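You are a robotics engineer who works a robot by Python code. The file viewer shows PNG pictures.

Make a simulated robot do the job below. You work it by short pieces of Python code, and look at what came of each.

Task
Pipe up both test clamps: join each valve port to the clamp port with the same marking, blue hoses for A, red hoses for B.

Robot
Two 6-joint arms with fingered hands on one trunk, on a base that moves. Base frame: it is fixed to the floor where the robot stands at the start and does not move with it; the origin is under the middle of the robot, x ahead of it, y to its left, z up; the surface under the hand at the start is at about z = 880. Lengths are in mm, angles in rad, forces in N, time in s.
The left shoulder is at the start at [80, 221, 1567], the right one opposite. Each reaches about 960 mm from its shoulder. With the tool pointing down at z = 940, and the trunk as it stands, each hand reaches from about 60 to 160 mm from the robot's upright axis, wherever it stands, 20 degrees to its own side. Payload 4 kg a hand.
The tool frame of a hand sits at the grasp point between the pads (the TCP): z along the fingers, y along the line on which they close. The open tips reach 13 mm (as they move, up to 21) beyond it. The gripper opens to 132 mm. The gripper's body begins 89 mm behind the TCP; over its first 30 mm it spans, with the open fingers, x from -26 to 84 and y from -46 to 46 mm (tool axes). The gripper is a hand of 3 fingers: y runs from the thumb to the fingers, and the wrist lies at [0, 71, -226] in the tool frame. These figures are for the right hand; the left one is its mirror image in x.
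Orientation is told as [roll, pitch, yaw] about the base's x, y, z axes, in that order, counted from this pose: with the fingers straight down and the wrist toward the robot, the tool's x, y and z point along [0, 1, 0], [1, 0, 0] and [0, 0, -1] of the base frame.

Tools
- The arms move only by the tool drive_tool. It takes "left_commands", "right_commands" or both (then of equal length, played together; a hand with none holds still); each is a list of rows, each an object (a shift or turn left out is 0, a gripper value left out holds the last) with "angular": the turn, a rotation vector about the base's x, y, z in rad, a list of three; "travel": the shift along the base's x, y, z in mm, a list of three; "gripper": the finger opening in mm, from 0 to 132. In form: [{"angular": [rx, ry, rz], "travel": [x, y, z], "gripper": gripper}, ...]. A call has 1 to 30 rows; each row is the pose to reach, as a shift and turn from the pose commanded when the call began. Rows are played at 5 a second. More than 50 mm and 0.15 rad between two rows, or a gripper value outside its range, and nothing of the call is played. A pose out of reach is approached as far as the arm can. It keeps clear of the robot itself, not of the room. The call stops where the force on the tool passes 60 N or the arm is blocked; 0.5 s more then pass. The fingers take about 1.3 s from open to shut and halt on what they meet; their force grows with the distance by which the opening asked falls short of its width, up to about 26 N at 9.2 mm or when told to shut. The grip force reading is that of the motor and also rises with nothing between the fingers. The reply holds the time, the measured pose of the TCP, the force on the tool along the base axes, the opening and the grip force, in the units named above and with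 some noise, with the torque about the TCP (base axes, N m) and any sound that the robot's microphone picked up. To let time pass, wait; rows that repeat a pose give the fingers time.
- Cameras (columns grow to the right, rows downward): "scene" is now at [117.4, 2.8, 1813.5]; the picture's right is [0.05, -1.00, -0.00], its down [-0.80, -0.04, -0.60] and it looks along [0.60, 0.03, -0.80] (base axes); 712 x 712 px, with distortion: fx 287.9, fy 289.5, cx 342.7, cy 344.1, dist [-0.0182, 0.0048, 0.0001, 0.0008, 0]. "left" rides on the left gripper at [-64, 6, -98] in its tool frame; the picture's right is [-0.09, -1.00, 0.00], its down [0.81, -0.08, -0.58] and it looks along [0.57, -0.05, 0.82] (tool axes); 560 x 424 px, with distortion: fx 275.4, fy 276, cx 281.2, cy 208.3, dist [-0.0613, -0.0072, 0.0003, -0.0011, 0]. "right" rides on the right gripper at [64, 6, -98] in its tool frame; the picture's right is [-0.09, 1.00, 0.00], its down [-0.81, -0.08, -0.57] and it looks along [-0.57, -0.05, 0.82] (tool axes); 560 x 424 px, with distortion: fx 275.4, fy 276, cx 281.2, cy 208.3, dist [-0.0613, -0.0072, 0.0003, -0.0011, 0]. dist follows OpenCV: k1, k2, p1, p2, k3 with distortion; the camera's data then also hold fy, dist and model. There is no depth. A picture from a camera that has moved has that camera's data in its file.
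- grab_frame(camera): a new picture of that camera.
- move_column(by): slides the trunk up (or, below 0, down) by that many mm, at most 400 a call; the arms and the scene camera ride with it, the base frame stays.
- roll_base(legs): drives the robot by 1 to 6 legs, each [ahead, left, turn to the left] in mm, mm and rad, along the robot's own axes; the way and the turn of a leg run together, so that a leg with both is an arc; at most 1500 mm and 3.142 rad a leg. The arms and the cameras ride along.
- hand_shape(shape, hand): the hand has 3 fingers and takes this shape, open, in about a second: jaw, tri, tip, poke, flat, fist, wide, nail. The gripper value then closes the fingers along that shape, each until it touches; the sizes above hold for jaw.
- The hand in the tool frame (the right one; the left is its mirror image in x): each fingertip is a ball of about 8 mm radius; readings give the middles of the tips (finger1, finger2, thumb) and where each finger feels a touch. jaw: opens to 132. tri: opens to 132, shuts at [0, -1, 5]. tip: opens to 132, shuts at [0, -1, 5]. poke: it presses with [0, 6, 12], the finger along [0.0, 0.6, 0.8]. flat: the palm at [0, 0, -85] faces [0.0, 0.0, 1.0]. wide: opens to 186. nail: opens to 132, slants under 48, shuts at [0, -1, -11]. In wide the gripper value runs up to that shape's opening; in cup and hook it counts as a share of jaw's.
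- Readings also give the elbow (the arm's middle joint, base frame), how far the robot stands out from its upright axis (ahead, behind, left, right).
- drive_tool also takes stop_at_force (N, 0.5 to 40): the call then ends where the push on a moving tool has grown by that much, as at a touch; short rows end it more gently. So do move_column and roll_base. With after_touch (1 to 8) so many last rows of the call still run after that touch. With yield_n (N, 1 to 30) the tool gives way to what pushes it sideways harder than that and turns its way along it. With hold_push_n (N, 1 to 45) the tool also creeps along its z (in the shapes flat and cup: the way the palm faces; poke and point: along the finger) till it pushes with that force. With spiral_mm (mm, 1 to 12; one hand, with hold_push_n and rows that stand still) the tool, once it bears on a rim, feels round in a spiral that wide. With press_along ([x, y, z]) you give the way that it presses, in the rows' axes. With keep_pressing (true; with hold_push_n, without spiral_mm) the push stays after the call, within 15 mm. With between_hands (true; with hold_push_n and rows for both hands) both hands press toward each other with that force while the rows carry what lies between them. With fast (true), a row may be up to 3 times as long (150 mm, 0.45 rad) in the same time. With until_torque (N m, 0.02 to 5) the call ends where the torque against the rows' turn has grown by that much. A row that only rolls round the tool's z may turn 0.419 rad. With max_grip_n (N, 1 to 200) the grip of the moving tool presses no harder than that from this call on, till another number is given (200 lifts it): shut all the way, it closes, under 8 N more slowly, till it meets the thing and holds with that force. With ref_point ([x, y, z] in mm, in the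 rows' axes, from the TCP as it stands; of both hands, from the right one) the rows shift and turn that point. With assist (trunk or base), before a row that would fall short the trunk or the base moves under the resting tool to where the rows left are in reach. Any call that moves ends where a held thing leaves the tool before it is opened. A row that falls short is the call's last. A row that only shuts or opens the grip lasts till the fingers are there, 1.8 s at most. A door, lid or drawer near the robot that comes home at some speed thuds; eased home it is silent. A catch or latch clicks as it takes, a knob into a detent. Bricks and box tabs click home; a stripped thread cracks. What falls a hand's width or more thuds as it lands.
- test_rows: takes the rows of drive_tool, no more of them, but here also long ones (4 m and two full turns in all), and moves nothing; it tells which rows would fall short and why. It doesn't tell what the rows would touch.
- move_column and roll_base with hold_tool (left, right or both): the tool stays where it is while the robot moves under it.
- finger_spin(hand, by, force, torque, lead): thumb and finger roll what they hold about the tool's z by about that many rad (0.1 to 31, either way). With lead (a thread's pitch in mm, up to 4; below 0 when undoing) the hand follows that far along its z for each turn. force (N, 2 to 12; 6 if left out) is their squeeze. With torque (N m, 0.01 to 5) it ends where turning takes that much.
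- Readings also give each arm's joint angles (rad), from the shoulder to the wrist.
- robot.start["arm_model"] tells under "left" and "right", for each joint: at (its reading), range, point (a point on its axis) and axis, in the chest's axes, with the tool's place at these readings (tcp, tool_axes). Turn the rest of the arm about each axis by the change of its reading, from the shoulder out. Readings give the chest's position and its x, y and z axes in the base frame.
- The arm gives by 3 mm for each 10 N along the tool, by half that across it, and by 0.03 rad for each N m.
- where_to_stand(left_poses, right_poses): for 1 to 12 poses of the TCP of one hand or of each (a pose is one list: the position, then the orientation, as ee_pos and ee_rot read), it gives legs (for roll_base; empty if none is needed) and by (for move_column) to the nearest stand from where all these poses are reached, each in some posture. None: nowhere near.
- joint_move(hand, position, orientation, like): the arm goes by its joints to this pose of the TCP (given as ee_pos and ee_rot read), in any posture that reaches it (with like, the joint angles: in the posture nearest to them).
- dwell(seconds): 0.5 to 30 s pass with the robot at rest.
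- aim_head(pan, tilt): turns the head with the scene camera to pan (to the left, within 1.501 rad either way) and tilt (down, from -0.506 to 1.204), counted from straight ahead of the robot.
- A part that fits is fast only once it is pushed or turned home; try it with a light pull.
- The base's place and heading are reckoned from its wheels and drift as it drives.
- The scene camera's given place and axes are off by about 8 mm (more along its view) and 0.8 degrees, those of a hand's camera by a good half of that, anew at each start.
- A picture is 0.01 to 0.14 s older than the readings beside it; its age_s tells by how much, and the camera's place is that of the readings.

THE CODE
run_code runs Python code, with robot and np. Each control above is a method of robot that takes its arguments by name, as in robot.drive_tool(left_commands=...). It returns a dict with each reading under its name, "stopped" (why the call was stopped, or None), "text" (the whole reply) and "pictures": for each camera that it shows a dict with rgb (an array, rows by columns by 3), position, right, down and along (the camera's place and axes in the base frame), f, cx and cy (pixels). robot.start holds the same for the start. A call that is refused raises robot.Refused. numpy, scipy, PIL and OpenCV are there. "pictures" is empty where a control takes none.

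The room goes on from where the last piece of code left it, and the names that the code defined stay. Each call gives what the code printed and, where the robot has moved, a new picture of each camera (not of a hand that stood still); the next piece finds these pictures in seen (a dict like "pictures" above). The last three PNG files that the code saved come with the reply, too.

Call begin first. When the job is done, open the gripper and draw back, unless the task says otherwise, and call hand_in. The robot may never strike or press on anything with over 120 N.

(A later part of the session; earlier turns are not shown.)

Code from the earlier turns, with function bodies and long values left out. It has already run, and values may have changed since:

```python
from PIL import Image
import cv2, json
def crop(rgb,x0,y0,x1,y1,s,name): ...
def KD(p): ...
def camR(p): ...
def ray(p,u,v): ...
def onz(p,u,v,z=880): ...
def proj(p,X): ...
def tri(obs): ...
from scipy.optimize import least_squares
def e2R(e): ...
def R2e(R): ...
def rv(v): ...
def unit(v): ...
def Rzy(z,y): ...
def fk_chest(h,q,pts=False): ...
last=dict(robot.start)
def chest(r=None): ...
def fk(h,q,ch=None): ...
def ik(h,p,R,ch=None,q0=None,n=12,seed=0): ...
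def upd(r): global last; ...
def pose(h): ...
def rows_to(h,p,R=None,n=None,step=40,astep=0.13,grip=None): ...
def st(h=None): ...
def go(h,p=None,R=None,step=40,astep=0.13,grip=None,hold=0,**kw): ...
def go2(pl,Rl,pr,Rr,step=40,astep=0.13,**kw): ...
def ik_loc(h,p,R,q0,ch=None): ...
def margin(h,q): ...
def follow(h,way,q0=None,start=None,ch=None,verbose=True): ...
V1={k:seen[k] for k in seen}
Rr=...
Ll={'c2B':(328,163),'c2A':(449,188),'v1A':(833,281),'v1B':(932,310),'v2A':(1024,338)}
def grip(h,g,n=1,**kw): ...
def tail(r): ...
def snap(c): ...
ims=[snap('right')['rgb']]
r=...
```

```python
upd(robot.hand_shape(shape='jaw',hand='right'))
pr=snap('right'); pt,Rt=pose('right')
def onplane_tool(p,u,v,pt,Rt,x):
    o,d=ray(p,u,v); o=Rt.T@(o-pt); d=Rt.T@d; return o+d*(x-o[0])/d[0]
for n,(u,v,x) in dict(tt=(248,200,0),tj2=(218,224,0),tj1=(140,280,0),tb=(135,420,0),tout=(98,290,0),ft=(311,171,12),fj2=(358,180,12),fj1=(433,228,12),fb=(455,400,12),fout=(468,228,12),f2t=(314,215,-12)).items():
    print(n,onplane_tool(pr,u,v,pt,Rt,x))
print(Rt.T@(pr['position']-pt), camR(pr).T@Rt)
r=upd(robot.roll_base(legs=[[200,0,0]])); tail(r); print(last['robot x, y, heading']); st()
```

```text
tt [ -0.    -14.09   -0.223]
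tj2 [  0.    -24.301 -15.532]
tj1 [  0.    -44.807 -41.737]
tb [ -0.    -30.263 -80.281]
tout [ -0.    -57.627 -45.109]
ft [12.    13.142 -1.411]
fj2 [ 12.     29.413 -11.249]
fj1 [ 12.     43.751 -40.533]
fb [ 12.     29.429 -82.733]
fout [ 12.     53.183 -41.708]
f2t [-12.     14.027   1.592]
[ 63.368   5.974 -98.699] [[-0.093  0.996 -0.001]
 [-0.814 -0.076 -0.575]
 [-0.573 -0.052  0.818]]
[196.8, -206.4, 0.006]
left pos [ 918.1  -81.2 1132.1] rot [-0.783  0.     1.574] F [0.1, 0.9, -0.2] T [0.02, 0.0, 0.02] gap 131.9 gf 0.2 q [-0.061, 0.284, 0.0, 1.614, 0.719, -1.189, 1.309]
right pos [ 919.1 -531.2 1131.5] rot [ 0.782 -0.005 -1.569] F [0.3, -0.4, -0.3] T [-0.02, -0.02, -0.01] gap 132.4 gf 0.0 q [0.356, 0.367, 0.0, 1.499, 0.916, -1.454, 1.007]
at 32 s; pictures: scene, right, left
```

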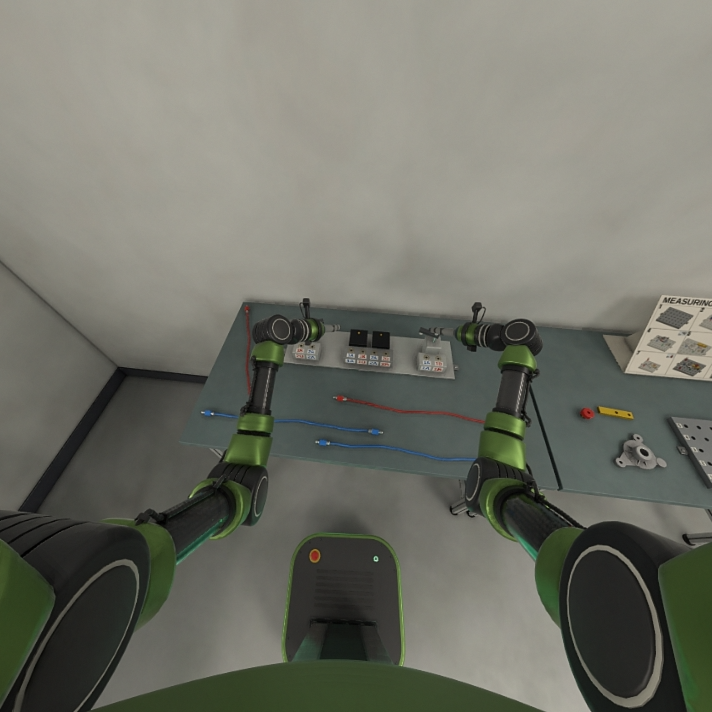

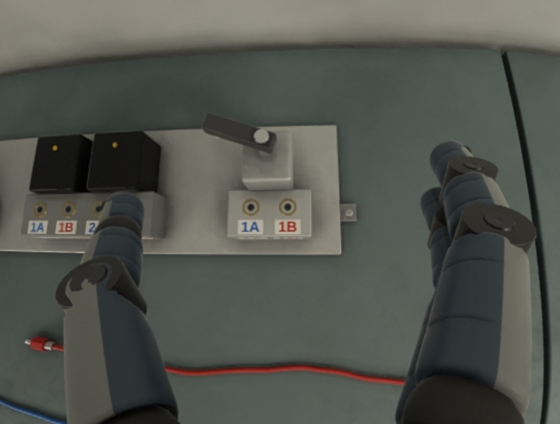

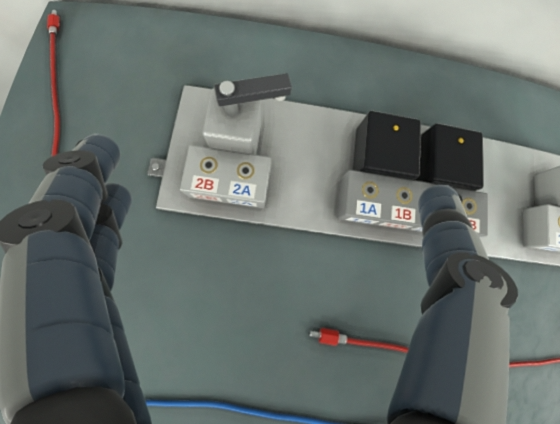

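```python
def cap(h):
    p=dict(snap(h)); r=robot.dwell(seconds=0.5); upd(r); p['tp'],p['tR']=pose(h); p['h']=h; return p
CAL=[]
def tool(pitch,yaw=0,h='right',roll=0):
    # pitch: fingers below horizontal; camera on top
    z=np.array([np.cos(pitch),0,-np.sin(pitch)]); R=Rzy(z,[0,-1,0] if h=='right' else [0,1,0])
    return rv([0,0,yaw])@R@rv([0,0,roll])
d=np.deg2rad
ways=[(([919,-80,1130],tool(d(45),0,'left')),([919,-530,1130],tool(d(45)))),
      (([900,-60,1060],tool(d(35),0,'left')),([900,-400,1060],tool(d(35)))),
      (([840,-130,1020],tool(d(15),0,'left')),([840,-400,1020],tool(d(15)))),
      (([860,60,1040],tool(d(25),d(-25),'left')),([890,-270,1040],tool(d(30),d(10)))),
      (([900,-150,1050],tool(d(35),d(-15),'left')),([860,-560,1040],tool(d(25),d(35)))),
      (([900,-230,1060],tool(d(35),d(10),'left')),([900,-520,1060],tool(d(40),d(-10))))]
_=follow('left',[w[0] for w in ways]); _=follow('right',[w[1] for w in ways])
```

```text
left [ 919.  -80. 1130.] q [-0.06   0.3    0.     1.585  0.723 -1.182  1.297] margin 0.83 err 0.0 maxstep 0.03
left [ 900.  -60. 1060.] q [-0.02   0.154  0.     1.49   0.916 -0.924  0.917] margin 0.96 err 0.0 maxstep 0.21
left [ 840. -130. 1020.] q [-0.224 -0.025  0.     1.372  1.561 -0.486  0.075] margin 1.08 err 0.0 maxstep 0.40
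left [ 860.   60. 1040.] q [ 0.418  0.265  0.     1.182  1.238 -1.566  0.165] margin 0.44 err 0.0 maxstep 0.31
left [ 900. -150. 1050.] q [-0.115  0.233  0.     1.356  1.018 -1.031  0.749] margin 0.55 err 0.0 maxstep 0.13
left [ 900. -230. 1060.] q [-0.46   0.265  0.     1.342  0.309 -0.519  1.65 ] margin 1.17 err 0.0 maxstep 0.41
right [ 919. -530. 1130.] q [ 0.357  0.376  0.     1.472  0.921 -1.444  0.997] margin 0.56 err 0.0 maxstep 0.03
right [ 900. -400. 1060.] q [ 0.111  0.154  0.     1.49   0.974 -1.022  0.831] margin 0.69 err 0.0 maxstep 0.15
right [ 840. -400. 1020.] q [ 0.14  -0.045  0.     1.394  1.499 -0.83   0.054] margin 1.08 err 0.0 maxstep 0.30
right [ 890. -270. 1040.] q [-0.112  0.15   0.     1.388  1.08  -0.88   0.659] margin 1.13 err 0.0 maxstep 0.22
right [ 860. -560. 1040.] q [ 0.605  0.572  0.     0.7    1.128 -1.82  -0.127] margin 0.19 err 0.0 maxstep 0.27
right [ 900. -520. 1060.] q [ 0.304  0.21   0.     1.462  0.919 -1.105  0.924] margin 0.28 err 0.0 maxstep 0.23
at 32 s; pictures: none, as the robot has not moved
```

```python
for i,(l,r_) in enumerate(ways):
    if i: go2(l[0],l[1],r_[0],r_[1])
    upd(robot.dwell(seconds=0.5))
    CAL.append(cap('left')); CAL.append(cap('right'))
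def sheet(ims,cols,name):
    ims=[np.asarray(i).astype(np.uint8) for i in ims]
    while len(ims)%cols: ims.append(np.zeros_like(ims[0]))
    Image.fromarray(np.vstack([np.hstack(ims[i:i+cols]) for i in range(0,len(ims),cols)])).save(name)
sheet([c['rgb'] for c in CAL[0::2]],3,'a.png'); sheet([c['rgb'] for c in CAL[1::2]],3,'b.png'); st()
```

```text
left pos [ 899.7 -230.4 1059.3] rot [-0.953 -0.005  1.741] F [-0.7, 0.2, 0.0] T [-0.05, -0.01, 0.02] gap 131.9 gf 0.1 q [-0.459, 0.253, 0.0, 1.367, 0.309, -0.534, 1.648]
right pos [ 899.6 -519.  1062.7] rot [ 0.873 -0.002 -1.744] F [1.0, 0.4, -0.1] T [0.02, 0.0, -0.04] gap 132.4 gf 0.0 q [0.302, 0.194, 0.0, 1.492, 0.915, -1.112, 0.932]
at 52 s; pictures: scene, right, left, a.png, b.png
```

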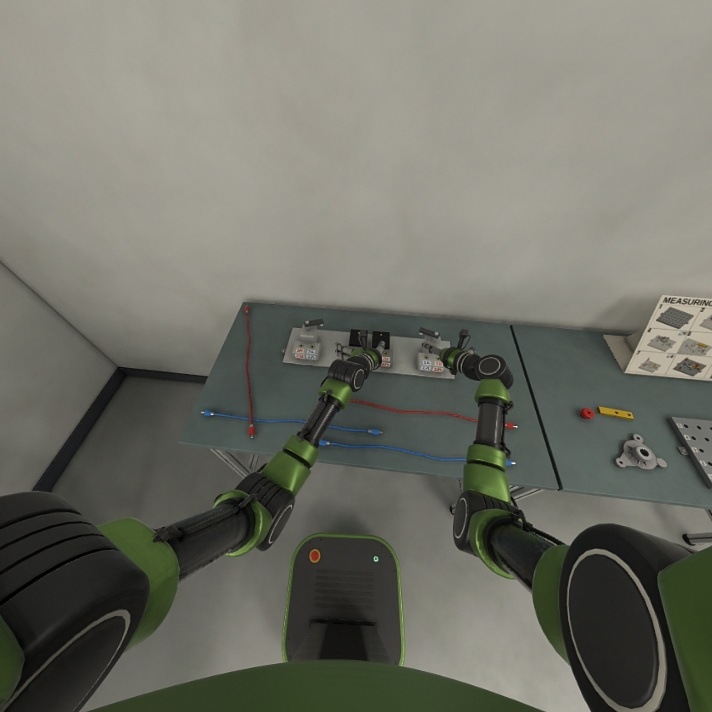

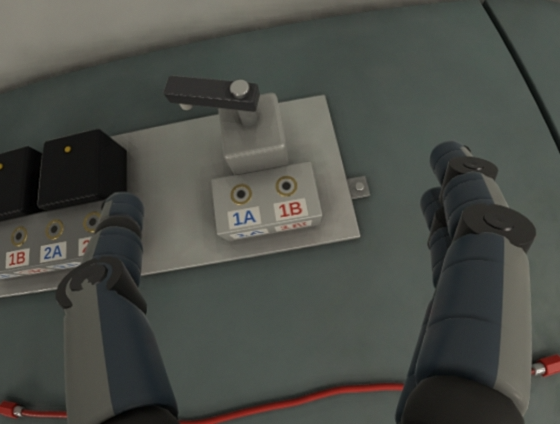

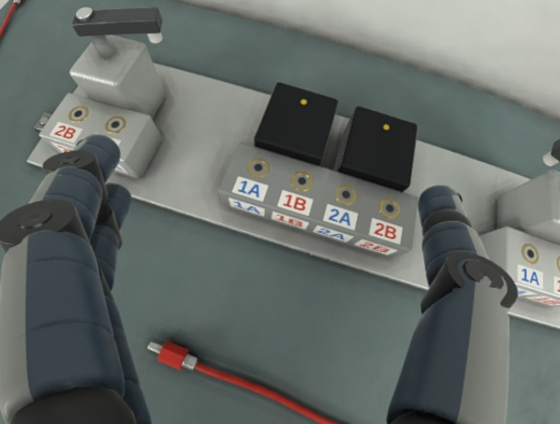

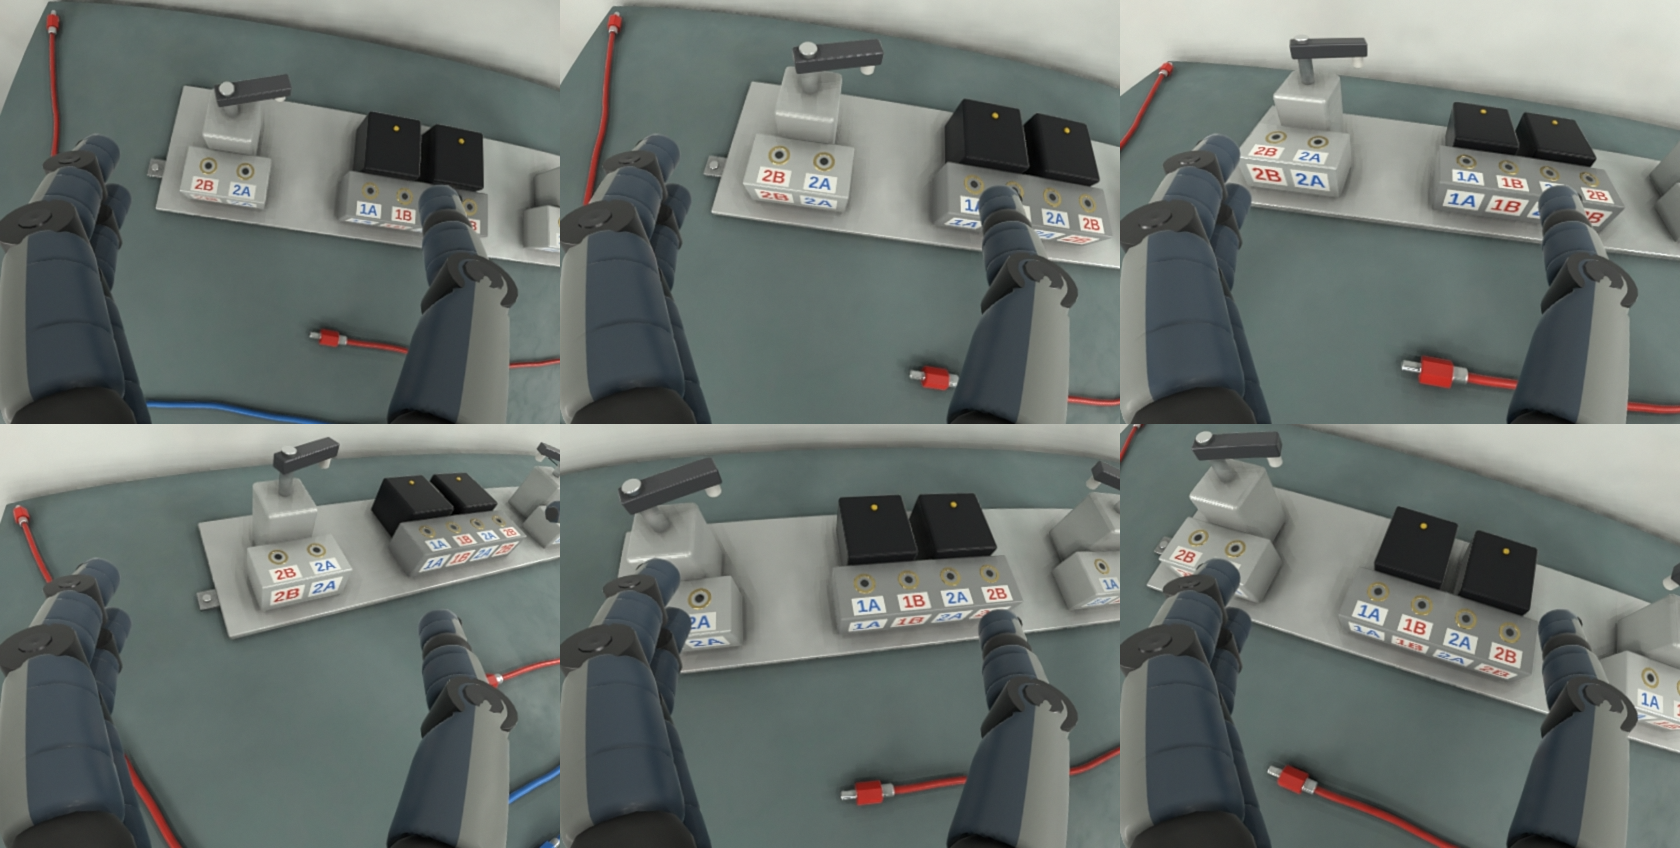

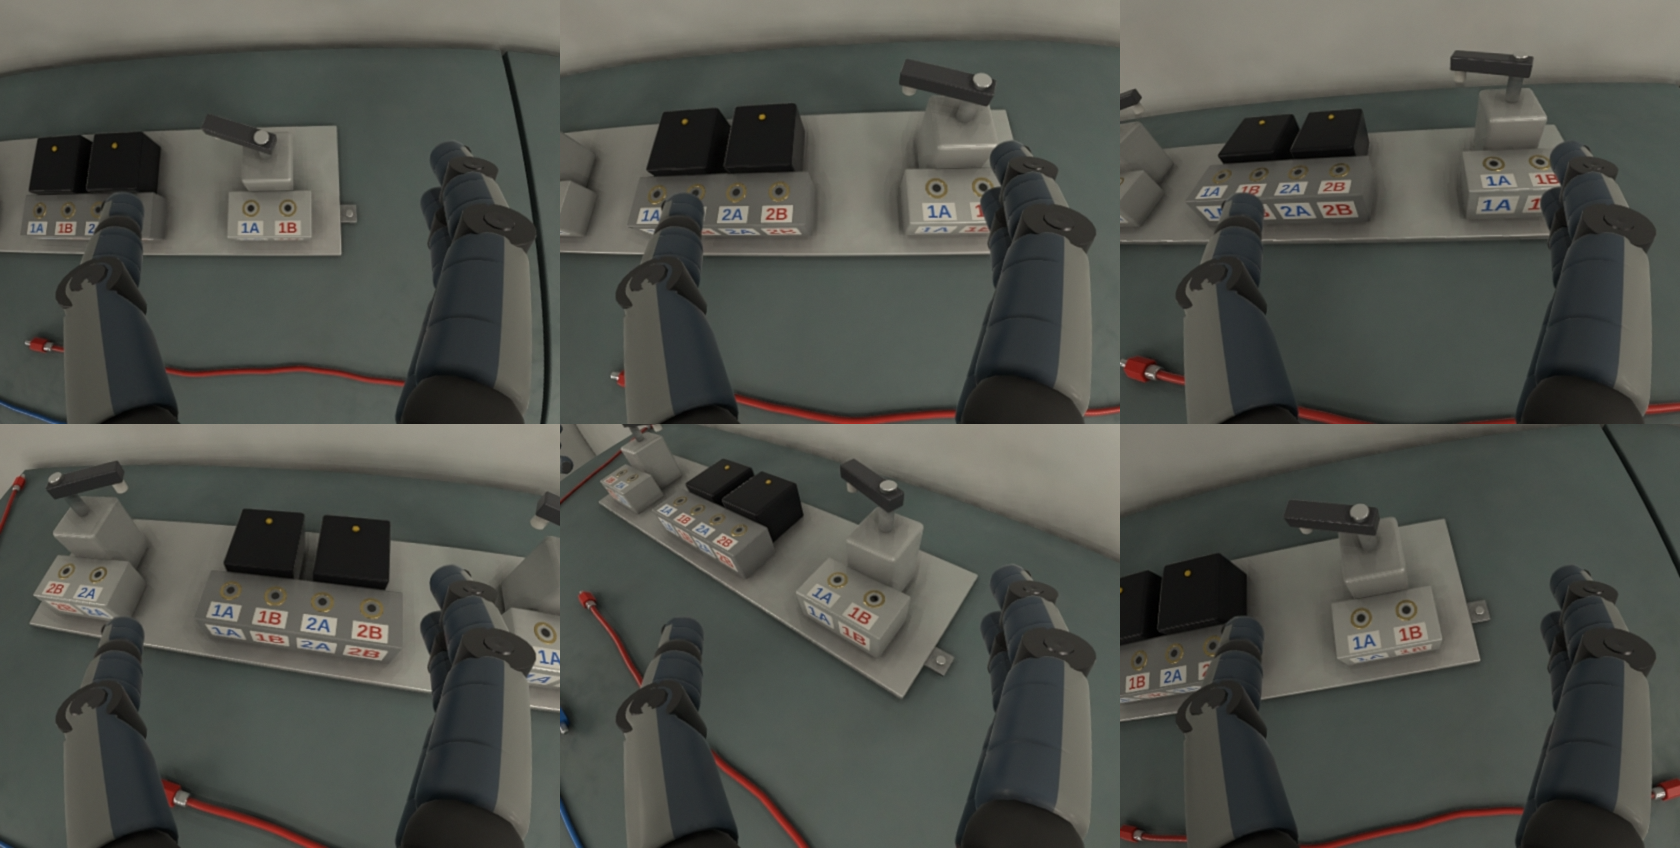

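```python
from scipy import ndimage as ndi
def warp(p,c,half=25,res=0.25,ex=(0,-1,0),ey=(-1,0,0)):
    g=np.arange(-half,half+1e-6,res); A,B=np.meshgrid(g,g)
    X=np.array(c)[None]+A.reshape(-1,1)*np.array(ex)+B.reshape(-1,1)*np.array(ey)
    uv=fproj(p,X).astype(np.float32); n=len(g)
    return cv2.remap(np.asarray(p['rgb']).astype(np.float32),uv[:,0].reshape(n,n),uv[:,1].reshape(n,n),cv2.INTER_CUBIC),g
def fproj(p,X):
    K,D=KD(p); Xc=(np.atleast_2d(np.array(X,float))-p['position'])@camR(p)
    x=Xc[:,0]/Xc[:,2];y=Xc[:,1]/Xc[:,2];r2=x*x+y*y;k=1+D[0]*r2+D[1]*r2*r2
    xd=x*k+2*D[2]*x*y+D[3]*(r2+2*x*x); yd=y*k+D[2]*(r2+2*y*y)+2*D[3]*x*y
    return np.c_[K[0,0]*xd+K[0,2],K[1,1]*yd+K[1,2]]
def findport(p,c,half=24,rr=9.0):
    W,g=warp(p,c,half); Y=(W[...,0]+W[...,1])/2-W[...,2]; L=W.mean(2)
    t=np.arange(-13,13.01,0.25); r=np.hypot(*np.meshgrid(t,t))
    T=np.exp(-((r-rr)/1.3)**2).astype(np.float32); T2=(r<3.5).astype(np.float32)*(-1)*(r<7)+0
    m1=cv2.matchTemplate(Y,T,cv2.TM_CCOEFF_NORMED)
    i,j=np.unravel_index(m1.argmax(),m1.shape); k=len(t)//2
    X=np.array(c)+g[j+k]*np.array([0,-1,0])+g[i+k]*np.array([-1,0,0])
    return fproj(p,X)[0],float(m1.max()),X,W
P={'c2B':[991,-2,928],'c2A':[988,-46,928],'v1A':[977,-198,928],'v1B':[973.5,-242,928],'v2A':[970,-286,928],'v2B':[967,-330,928],'c1A':[956,-481,928],'c1B':[953,-525,928]}
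P={k:np.array(v,float) for k,v in P.items()}
OBS=[];ws=[]
for i,p in enumerate(CAL):
    s=''
    for k,c in P.items():
        uv=fproj(p,c)[0]
        if not(12<uv[0]<548 and 12<uv[1]<412) or np.linalg.norm(c-p['position'])>480: continue
        uv,sc,X,W=findport(p,c,28)
        s+=' %s %.2f (%.0f,%.0f)'%(k,sc,*(X-c)[:2])
        if sc>0.6: OBS.append((i,k,uv))
        if i in(7,10): ws.append(np.clip(W,0,255))
    print(i,p['h'],s)
sheet(ws,7,'a.png')
```

```text
0 left  c2B 0.88 (4,-0) c2A 0.88 (4,-1) v1A 0.87 (4,-2) v1B 0.87 (5,-2) v2A 0.16 (-12,-14) v2B 0.81 (5,-3)
1 right  v1A 0.79 (-2,-4) v1B 0.81 (-2,-4) v2A 0.63 (-1,-3) v2B 0.16 (-15,12) c1A 0.84 (0,-3) c1B 0.85 (0,-2)
2 left  c2B 0.90 (4,-0) c2A 0.89 (4,-1) v1A 0.87 (5,-3) v1B 0.46 (6,-4) v2A 0.87 (6,-4) v2B 0.86 (6,-5)
3 right  v1A 0.86 (-0,-4) v1B 0.43 (0,-4) v2A 0.89 (1,-3) v2B 0.89 (1,-3) c1A 0.88 (2,-1) c1B 0.51 (3,-0)
4 left  c2B 0.83 (4,-1) c2A 0.84 (4,-1) v1A 0.80 (4,-3) v1B 0.81 (4,-4) v2A 0.80 (5,-4) v2B 0.79 (5,-5)
5 right  v1A 0.79 (-2,-5) v1B 0.76 (-1,-4) v2A 0.80 (0,-4) v2B 0.78 (0,-3) c1A 0.80 (1,-2) c1B 0.71 (2,-1)
6 left  c2B 0.86 (7,-4) c2A 0.84 (7,-5) v1A 0.75 (8,-8) v1B 0.74 (8,-9) v2A 0.69 (9,-10)
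7 right  c2B 0.80 (-0,-5) c2A 0.80 (-0,-4) v1A 0.89 (1,-2) v1B 0.88 (2,-2) v2A 0.88 (3,-2) v2B 0.90 (3,-1) c1A 0.88 (4,-0)
8 left  c2B 0.14 (8,-15) c2A 0.91 (4,-2) v1A 0.90 (4,-3) v1B 0.90 (4,-4) v2A 0.88 (4,-4) v2B 0.88 (4,-4) c1A 0.81 (4,-8)
9 right  v1B 0.67 (-3,-8) v2A 0.73 (-2,-6) v2B 0.74 (-2,-6) c1A 0.86 (0,-4) c1B 0.86 (0,-4)
10 left  c2B 0.88 (2,0) c2A 0.88 (2,0) v1A 0.92 (3,-1) v1B 0.91 (3,-1) v2A 0.91 (4,-2) v2B 0.91 (4,-2) c1A 0.89 (4,-4)
11 right  v1B 0.84 (-0,-3) v2A 0.88 (0,-3) v2B 0.71 (1,-2) c1A 0.88 (2,-3) c1B 0.89 (2,-2)
at 52 s; pictures: a.png
```

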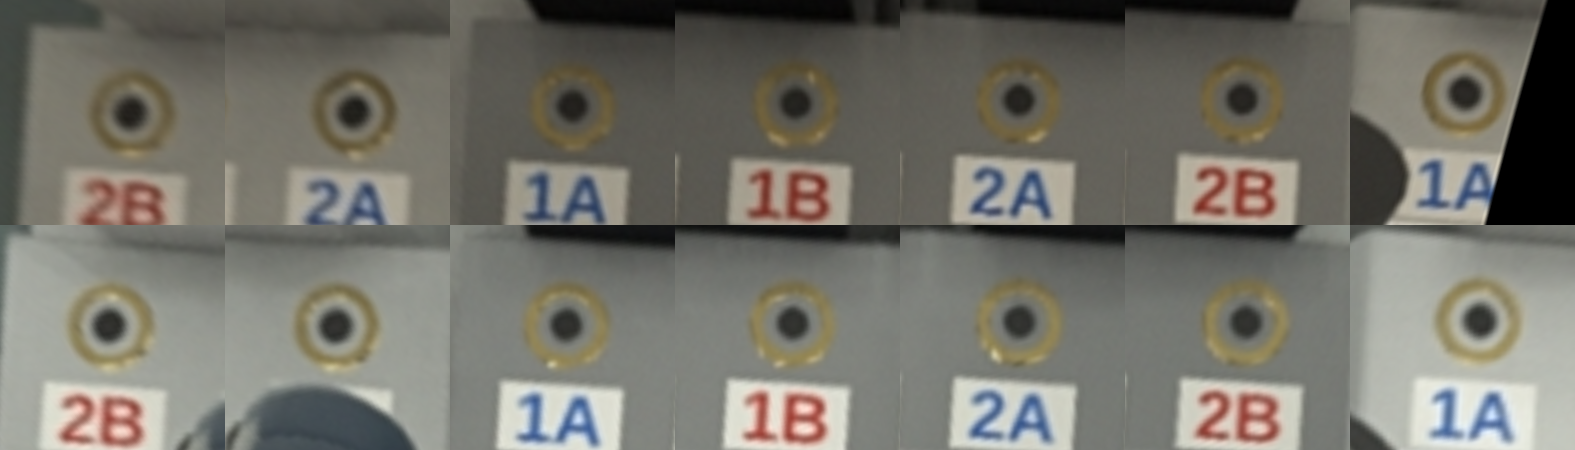

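```python
names=list(P)
def corr(p,x):
    q=dict(p); C=camR(p); q['position']=np.array(p['position'])+C@x[:3]; C2=C@rv(x[3:6]/1000)
    q['right'],q['down'],q['along']=C2.T; return q
OB=[o for o in OBS if not (o[0],o[1]) in [(1,'v2A'),(11,'v2B')]]
def res(x):
    cam={'left':x[:6],'right':x[6:12]}; PP=x[12:36].reshape(8,3); pv=x[36:].reshape(-1,6)
    cs=[corr(p,cam[p['h']]+pv[i]) for i,p in enumerate(CAL)]
    r=[(fproj(cs[i],PP[names.index(k)])[0]-uv)/0.25 for i,k,uv in OB]
    return np.r_[np.concatenate(r),x[:12]/np.tile([4,4,4,8,8,8],2),(pv/np.array([.5,.5,.5,1.5,1.5,1.5])).ravel()]
x0=np.r_[np.zeros(12),np.array([P[k] for k in names]).ravel(),np.zeros(6*len(CAL))]
sol=least_squares(res,x0,loss='soft_l1'); x=sol.x
CC={'left':x[:6],'right':x[6:12]}; print(CC)
P={k:x[12+3*i:15+3*i].copy() for i,k in enumerate(names)}
for k in P: print(k,P[k])
print('rms px',np.sqrt(np.mean(res(x)[:2*len(OB)]**2))*0.25); print(x[36:].reshape(-1,6))
cov=np.linalg.inv(sol.jac.T@sol.jac); print(np.sqrt(np.diag(cov))[:18])
CS=[corr(p,CC[p['h']]+x[36:].reshape(-1,6)[i]) for i,p in enumerate(CAL)]
for p in CAL: print(p['h'],p['tR'].T@(p['position']-p['tp']))
```

```text
{'left': array([ 2.206,  0.907,  2.383, -1.747, -1.951,  4.33 ]), 'right': array([ 0.341,  1.763, -2.292,  7.802,  2.877,  8.652])}
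c2B [993.399  -5.914 928.484]
c2A [990.159 -49.83  928.492]
v1A [ 979.075 -201.549  928.028]
v1B [ 975.732 -245.433  928.016]
v2A [ 972.553 -289.382  927.83 ]
v2B [ 969.3   -333.369  927.721]
c1A [ 958.181 -485.085  927.2  ]
c1B [ 955.225 -529.06   926.754]
rms px 0.06813911918336502
[[ 0.413  0.174  0.239 -0.519  0.737 -0.433]
 [ 0.169 -0.378 -0.178  1.098 -0.094 -0.128]
 [ 0.446  0.118  0.101 -0.278  0.353  1.439]
 [ 0.136  0.021 -0.713 -0.018 -0.032 -0.568]
 [-0.31  -0.361 -0.022  0.868 -0.804 -1.184]
 [-0.37  -0.029  0.082  0.009 -0.307 -0.505]
 [-0.1    0.505 -0.028 -1.411  0.103  0.945]
 [ 0.119  0.365  0.049 -0.567 -0.174  0.721]
 [-0.662 -0.221 -0.039  0.64  -0.842 -1.074]
 [-0.274  0.034  0.213 -0.186 -0.127  0.567]
 [ 0.145 -0.13  -0.211  0.405  0.273  0.548]
 [ 0.142  0.006  0.246  0.033  0.98   0.164]]
[1.329 1.39  1.531 3.692 2.198 2.413 1.104 1.4   1.485 3.739 1.986 2.382 0.987 1.272 1.378 0.938 1.231 1.338]
left [-65.115   6.675 -98.712]
right [ 64.631   5.817 -97.014]
left [-65.044   6.652 -98.665]
right [ 64.078   5.591 -95.768]
left [-63.593   4.737 -99.451]
right [ 64.166   8.216 -97.659]
left [-63.505   4.776 -99.118]
right [ 65.711   6.123 -96.262]
left [-63.808   4.997 -98.367]
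right [ 65.231   7.113 -97.825]
left [-64.575   5.537 -96.739]
right [ 64.242   6.859 -95.809]
at 52 s; pictures: none, as the robot has not moved
```

```python
eb=np.array([np.cos(d(-4.17)),np.sin(d(-4.17)),0]); el=np.array([-eb[1],eb[0],0])
def loc(X,k): v=X-P[k]; return np.array([v@eb,v@el,v[2]])
def T(k,*obs):
    X,e=tri([(CS[i],u,v) for i,u,v in obs]); print(loc(X,k),e)
print('valve led'); T('v1A',(8,874-560,507-424),(10,303,101),(4,1483-1120,110),(7,269,521-424))
print('valve box front-left top'); T('v1A',(8,845-560,560-424),(10,254,143),(7,225,569-424))
print('valve box2 front-right top'); T('v2B',(3,802-560,165),(7,389,584-424),(10,410,187))
print('clamp bolt'); T('c1A',(1,261,136),(3,982-560,80),(9,888-560,487-424),(11,239,88))
print('clamp cyl front left top'); T('c1A',(1,243,178),(3,921-560,140),(5,1478-1120,118),(11,224,153))
print('clamp2 bolt'); T('c2B',(0,227,89),(2,808-560,49),(8,630-560,488-424),(10,83,14))
crop(CAL[4]['rgb'],260,335,400,415,8,'a.png'); crop(CAL[8]['rgb'],265,335,405,415,8,'b.png')
```

```text
valve led
[ 79.793 -22.132  13.739] [0.3, 0.3, 0.9, 0.8]
valve box front-left top
[27.351 13.705 -3.361] [1.9, 1.1, 1.2]
valve box2 front-right top
[ 33.22  -18.867  -7.495] [1.2, 2.3, 1.5]
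clamp bolt
[ 54.838 -22.426  77.837] [0.6, 0.6, 0.5, 0.3]
clamp cyl front left top
[34.906  9.842 23.855] [6.2, 6.2, 4.3, 3.7]
clamp2 bolt
[ 52.763 -22.67   79.073] [0.8, 0.4, 1.1, 0.3]
at 52 s; pictures: a.png, b.png
```

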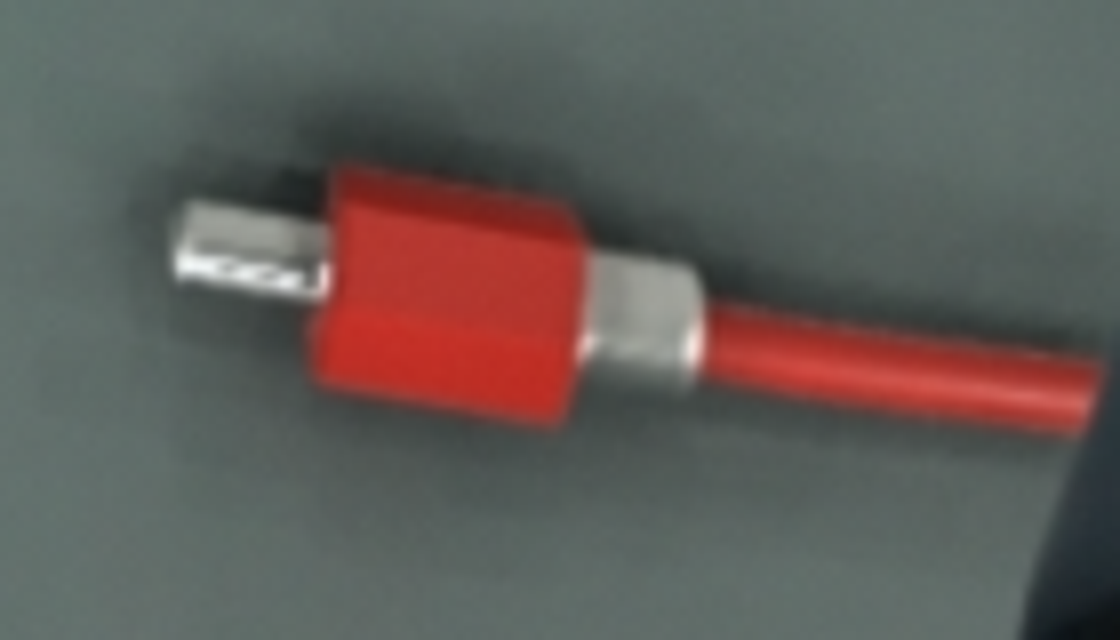

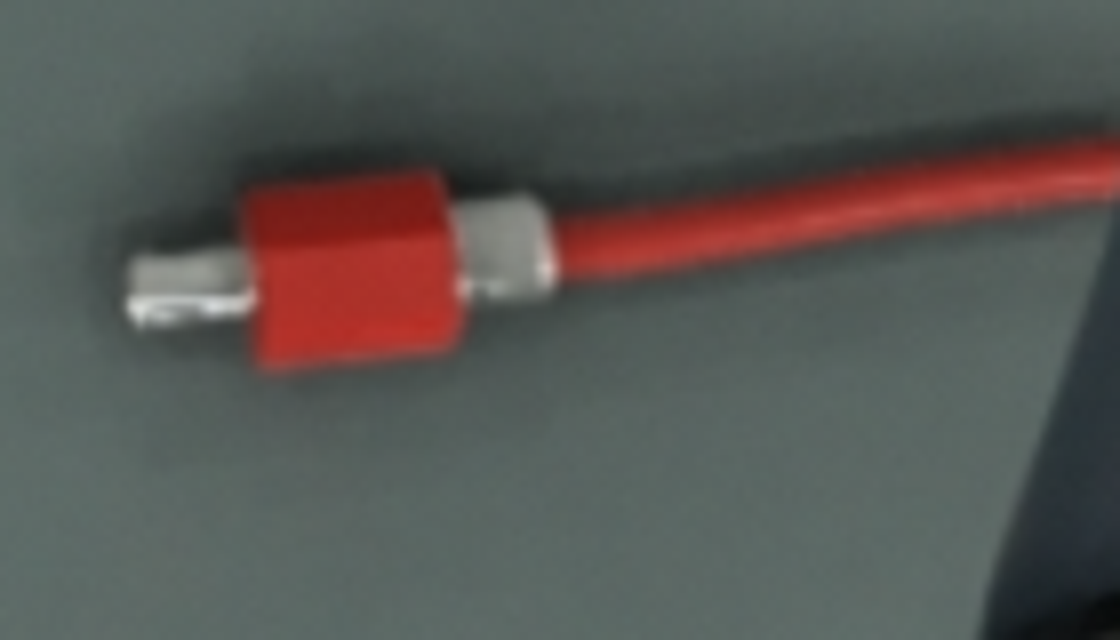

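```python
def a4(u,v): return (CS[4],260+u/8-.5,335+v/8-.5)
def a8(u,v): return (CS[8],265+u/8-.5,335+v/8-.5)
tip=tri([a4(175,243),a8(127,290)]); rear=tri([a4(702,335),a8(555,250)]); print(tip,rear,np.linalg.norm(tip[0]-rear[0]))
z=888.7
for f,pts in [(a4,[(175,243),(335,165),(312,380),(575,207),(560,430),(702,335),(190,202),(178,280),(640,255),(630,382),(800,312),(795,392)]),(a8,[(127,290),(243,192),(260,372),(440,170),(458,350),(555,250),(160,255),(165,322),(500,197),(505,298),(620,217),(622,280)])]:
    X=[onz(*f(*p_),z) for p_ in pts]; ax=unit(X[5]-X[0]); 
    print([round((x_-X[0])@ax,1) for x_ in X[:6]],[round(np.linalg.norm(X[i]-X[j]),1) for i,j in[(1,2),(3,4),(6,7),(8,9),(10,11)]])
```

```text
(array([ 800.635, -143.399,  884.615]), [0.2, 0.2]) (array([ 794.033, -190.585,  886.826]), [0.1, 0.1]) 47.69695557130487
[np.float64(0.0), np.float64(13.3), np.float64(13.3), np.float64(35.4), np.float64(35.1), np.float64(47.3)] [np.float64(17.5), np.float64(18.1), np.float64(6.4), np.float64(10.4), np.float64(6.5)]
[np.float64(0.0), np.float64(13.4), np.float64(13.8), np.float64(35.5), np.float64(35.7), np.float64(47.5)] [np.float64(18.1), np.float64(18.2), np.float64(6.7), np.float64(10.2), np.float64(6.4)]
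at 52 s; pictures: none, as the robot has not moved
```

```python
def cc(p,h): return corr(p,CC[h])
pl=cc(V1['left'],'left'); ZP=886
t_=onz(pl,265,301,ZP); r_=onz(pl,258,262,ZP); print(t_,r_)
def Rgrasp(h,a,tilt):
    # a: plug tip direction (horizontal); tilt: tool z leans toward a
    a=unit(a); z=np.cos(tilt)*np.array([0,0,-1.])+np.sin(tilt)*a
    cam=-(np.cos(tilt)*a+np.sin(tilt)*np.array([0,0,1.]))
    x=cam if h=='right' else -cam
    return np.array([x,np.cross(z,x),z]).T
a=unit((t_-r_)*[1,1,0]); Rg=Rgrasp('left',a,d(6)); pg=t_-a*30+[0,0,5]
def chat(bx,by,cz,th=0): return np.array([bx+5.6*np.cos(th),by,cz]),rv([0,0,th])
print(chest())
for cz in [1567,1450,1400,1350]:
    ch=chat(197,-206,cz); print('chest z',cz)
    print('  pick',[ (q,round(margin('left',q),2)) for q in ik('left',pg,Rg,ch,n=6) if q[5]<0])
    for k,yaw in [('v2B',-20),('v1A',-20),('c2B',0),('c2A',15)]:
        print('  L',k,[ (q,round(margin('left',q),2)) for q in ik('left',P[k]+[0,0,17],tool(d(6),d(yaw),'left'),ch,n=6) if q[5]<0])
```

```text
[638.626 117.608 886.   ] [686.152 129.719 886.   ]
(array([ 203.5, -207.1, 1566.4]), array([[ 1.   , -0.005,  0.003],
       [ 0.005,  1.   , -0.001],
       [-0.003,  0.001,  1.   ]]))
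chest z 1567
  pick []
  L v2B []
  L v1A []
  L c2B []
  L c2A []
chest z 1450
  pick []
  L v2B []
  L v1A [(array([-0.143,  0.549,  0.   ,  0.569,  1.813, -0.942, -0.433]), np.float64(0.53))]
  L c2B [(array([ 0.1  ,  0.415,  0.   ,  0.799,  1.796, -0.825, -0.342]), np.float64(0.76))]
  L c2A [(array([-0.115,  0.361,  0.   ,  0.883,  2.184, -0.399, -0.612]), np.float64(0.68))]
chest z 1400
  pick []
  L v2B [(array([-0.387,  0.547,  0.   ,  0.736,  1.801, -0.682, -0.287]), np.float64(0.7))]
  L v1A [(array([-0.143,  0.438,  0.   ,  0.918,  1.635, -0.906, -0.138]), np.float64(0.88))]
  L c2B [(array([ 0.1  ,  0.343,  0.   ,  1.066,  1.612, -0.799, -0.075]), np.float64(1.03))]
  L c2A [(array([-0.115,  0.299,  0.   ,  1.13 ,  1.728, -0.327, -0.126]), np.float64(1.1))]
chest z 1350
  pick []
  L v2B [(array([-0.387,  0.483,  0.   ,  0.995,  1.556, -0.66 ,  0.025]), np.float64(0.96))]
  L v1A [(array([-0.143,  0.395,  0.   ,  1.134,  1.498, -0.906,  0.082]), np.float64(1.1))]
  L c2B [(array([ 0.1  ,  0.312,  0.   ,  1.259,  1.454, -0.805,  0.151]), np.float64(1.2))]
  L c2A [(array([-0.115,  0.273,  0.   ,  1.315,  1.266, -0.339,  0.363]), np.float64(1.25))]
at 52 s; pictures: none, as the robot has not moved
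```

```python
def solve(h,p,R,ch=None):
    best=None; c,C=ch or chest(); s=1 if h=='left' else -1
    for q4,q6 in [(0.7,1.5),(0.0,0.0),(0.7,2.8),(-0.7,-1.5),(1.5,0)]:
        q,e=ik_loc(h,p,R,[0,0.5,0,1.0,q4,-1.5,q6],ch)
        if e<0.5 and q[3]>0 and q[5]<0:
            q[6]=(q[6]+np.pi)%(2*np.pi)-np.pi; q[4]=(q[4]+np.pi)%(2*np.pi)-np.pi; return q
    return None
for cz in [1567,1500,1400]:
  for bx,by in [(197,-206),(197,-50),(197,100),(100,-50),(100,100),(300,0)]:
    q=solve('left',pg,Rg,chat(bx,by,cz)); q2=solve('right',pg,Rgrasp('right',a,d(6)),chat(bx,by,cz))
    print(cz,bx,by,q,None if q is None else round(margin('left',q),2),'| R',q2,None if q2 is None else round(margin('right',q2),2))
```

```text
1567 197 -206 [ 0.436  0.177  0.     1.237  0.665 -1.65   1.397] 0.36 | R None None
1567 197 -50 [ 0.07   0.063  0.     1.38   0.71  -1.44   1.694] 0.57 | R [-0.659  0.591  0.     0.597  0.774 -1.102  1.685] 0.56
1567 197 100 [-0.3    0.112  0.     1.319  0.688 -1.194  1.976] 0.81 | R [-0.402  0.275  0.     1.102  0.718 -1.408  1.629] 0.6
1567 100 -50 [ 0.057  0.363  0.     0.972  0.723 -1.35   1.633] 0.66 | R None None
1567 100 100 [-0.244  0.417  0.     0.889  0.73  -1.135  1.841] 0.85 | R [-0.334  0.713  0.     0.365  0.759 -1.229  1.373] 0.33
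1567 300 0 [-0.076 -0.214  0.     1.665  0.707 -1.352  1.811] 0.65 | R [-0.713  0.167  0.     1.251  0.706 -1.237  1.896] 0.77
1500 197 -206 [ 0.436  0.146  0.     1.475  0.686 -1.811  1.528] 0.2 | R None None
1500 197 -50 [ 0.07   0.038  0.     1.606  0.703 -1.593  1.824] 0.41 | R [-0.658  0.48   0.     0.992  0.701 -1.314  1.889] 0.69
1500 197 100 [-0.3    0.085  0.     1.55   0.649 -1.354  2.108] 0.65 | R [-0.401  0.235  0.     1.356  0.706 -1.571  1.77 ] 0.44
1500 100 -50 [ 0.056  0.312  0.     1.249  0.703 -1.521  1.781] 0.49 | R None None
1500 100 100 [-0.244  0.356  0.     1.184  0.675 -1.314  2.002] 0.69 | R [-0.333  0.535  0.     0.901  0.708 -1.496  1.617] 0.51
1500 300 0 [-0.076 -0.237  0.     1.882  0.689 -1.501  1.937] 0.51 | R [-0.713  0.136  0.     1.488  0.672 -1.397  2.031] 0.61
1400 197 -206 [ 0.435  0.169  0.     1.738  0.755 -2.026  1.729] -0.02 | R [-0.849  0.897  0.     0.543  0.68  -1.169  2.022] 0.51
1400 197 -50 [ 0.07   0.067  0.     1.865  0.728 -1.811  2.015] 0.2 | R [-0.658  0.462  0.     1.313  0.674 -1.549  2.083] 0.46
1400 197 100 [-0.3    0.112  0.     1.81   0.632 -1.585  2.28 ] 0.42 | R [-0.401  0.251  0.     1.627  0.727 -1.788  1.958] 0.22
1400 100 -50 [ 0.056  0.32   0.     1.529  0.714 -1.74   1.969] 0.27 | R [-0.563  0.741  0.     0.837  0.698 -1.456  1.884] 0.55
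1400 100 100 [-0.243  0.358  0.     1.472  0.649 -1.543  2.182] 0.46 | R [-0.333  0.505  0.     1.243  0.717 -1.734  1.82 ] 0.27
1400 300 0 [-0.076 -0.205  0.     2.148  0.698 -1.73   2.127] 0.28 | R [-0.712  0.16   0.     1.75   0.661 -1.623  2.207] 0.38
at 52 s; pictures: none, as the robot has not moved
```

```python
way=[([780,0,1080],tool(d(55),0,'left')),(pg+[0,0,110],Rg)]
_=follow('left',way)
go2(*way[0],[800,-520,1100],tool(d(40),0))
go('left',*way[1],grip=50); st('left')
def capc(h):
    upd(robot.dwell(seconds=0.5)); return cc(snap(h),h)
def overlay(p,tip,a,name='a.png',half=60,s=7,extra=[],ret=False):
    a=unit(a); c=fproj(p,tip-a*24)[0]; x0,y0=int(c[0]-half),int(c[1]-half)
    im=np.array(Image.fromarray(np.asarray(p['rgb']).astype(np.uint8)).crop((x0,y0,x0+2*half,y0+2*half)).resize((2*half*s,2*half*s),Image.BICUBIC))
    u=unit(np.cross(a,[0.3,0.2,0.9] if abs(a[2])<0.8 else [1,0,0])); v=np.cross(a,u); th=np.linspace(0,2*np.pi,40)
    def px(X): return ((fproj(p,X)-[x0,y0]+0.5)*s*16).astype(np.int32)
    for s0,s1,r in [(0,13.7,3.3),(13.7,35.6,8.7),(35.6,47.5,5.2)]:
        pts=np.vstack([tip-a*ss+r*(np.outer(np.cos(th),u)+np.outer(np.sin(th),v)) for ss in(s0,s1)])
        cv2.polylines(im,[cv2.convexHull(px(pts))],True,(0,255,0),1,cv2.LINE_AA,4)
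    for X,r in extra:
        cv2.polylines(im,[px(np.array(X)+r*np.c_[np.cos(th),np.sin(th),0*th])],True,(255,255,0),1,cv2.LINE_AA,4)
    if ret: return im
    Image.fromarray(im).save(name); print('crop origin',x0,y0,'scale',s)
p1=capc('left'); overlay(p1,t_,a)
```

```text
left [ 780.    0. 1080.] q [ 0.142  0.009  0.     1.884  0.783 -1.448  1.279] margin 0.56 err 0.0 maxstep 0.16
left [ 667.697  125.016 1001.   ] q [ 0.43   0.15   0.     1.599  0.712 -1.907  1.613] margin 0.10 err 0.0 maxstep 0.09
left pos [ 666.   124.6 1000.1] rot [0.107 0.001 1.825] F [-0.1, 0.2, 0.7] T [0.04, -0.02, -0.01] gap 44.0 gf 0.0 q [0.431, 0.136, 0.0, 1.618, 0.714, -1.909, 1.616]
crop origin 220 45 scale 7
at 56 s; pictures: scene, right, left, a.png
```

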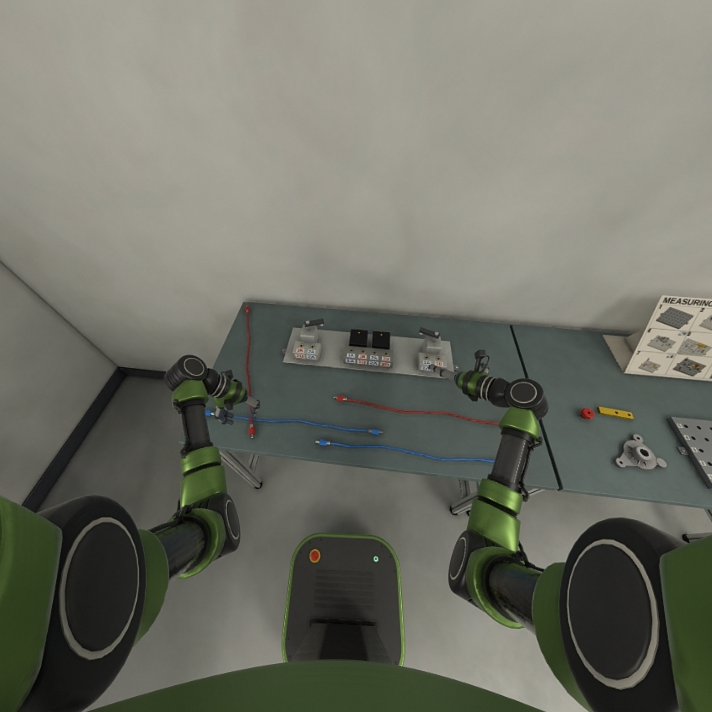

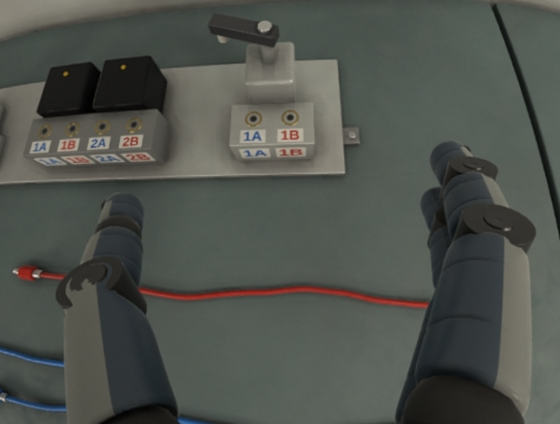

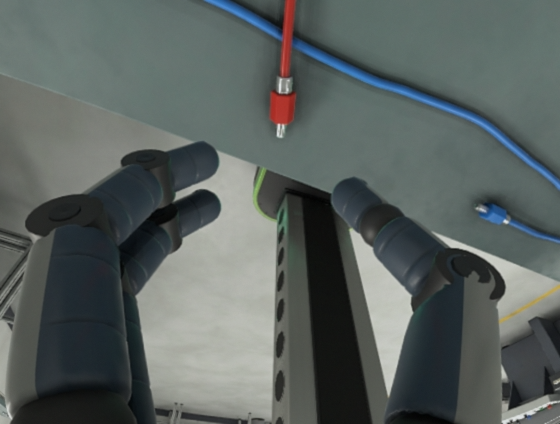

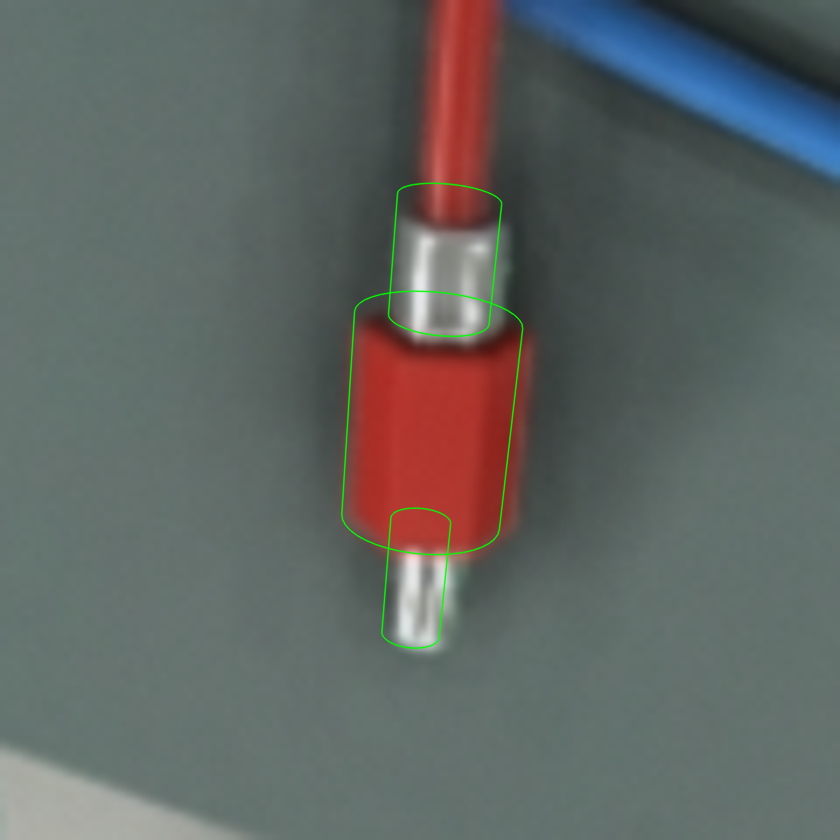

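```python
go('left',pg+[0,0,28],Rg,grip=40,step=25); p2=capc('left'); st('left'); overlay(p2,t_,a,half=70,s=6); print(last['left_fingertips'])
```

```text
left pos [668.8 126.8 919. ] rot [ 0.107 -0.001  1.825] F [0.1, -0.2, 0.4] T [-0.01, 0.03, 0.03] gap 40.5 gf 0.2 q [0.433, 0.154, 0.0, 1.361, 0.672, -1.724, 1.457]
crop origin 210 95 scale 6
[[-11.6, 28.5, 4.8], [12.3, 28.2, 4.8], [0.4, -28.4, 3.5]]
at 58 s; pictures: scene, left, a.png
```

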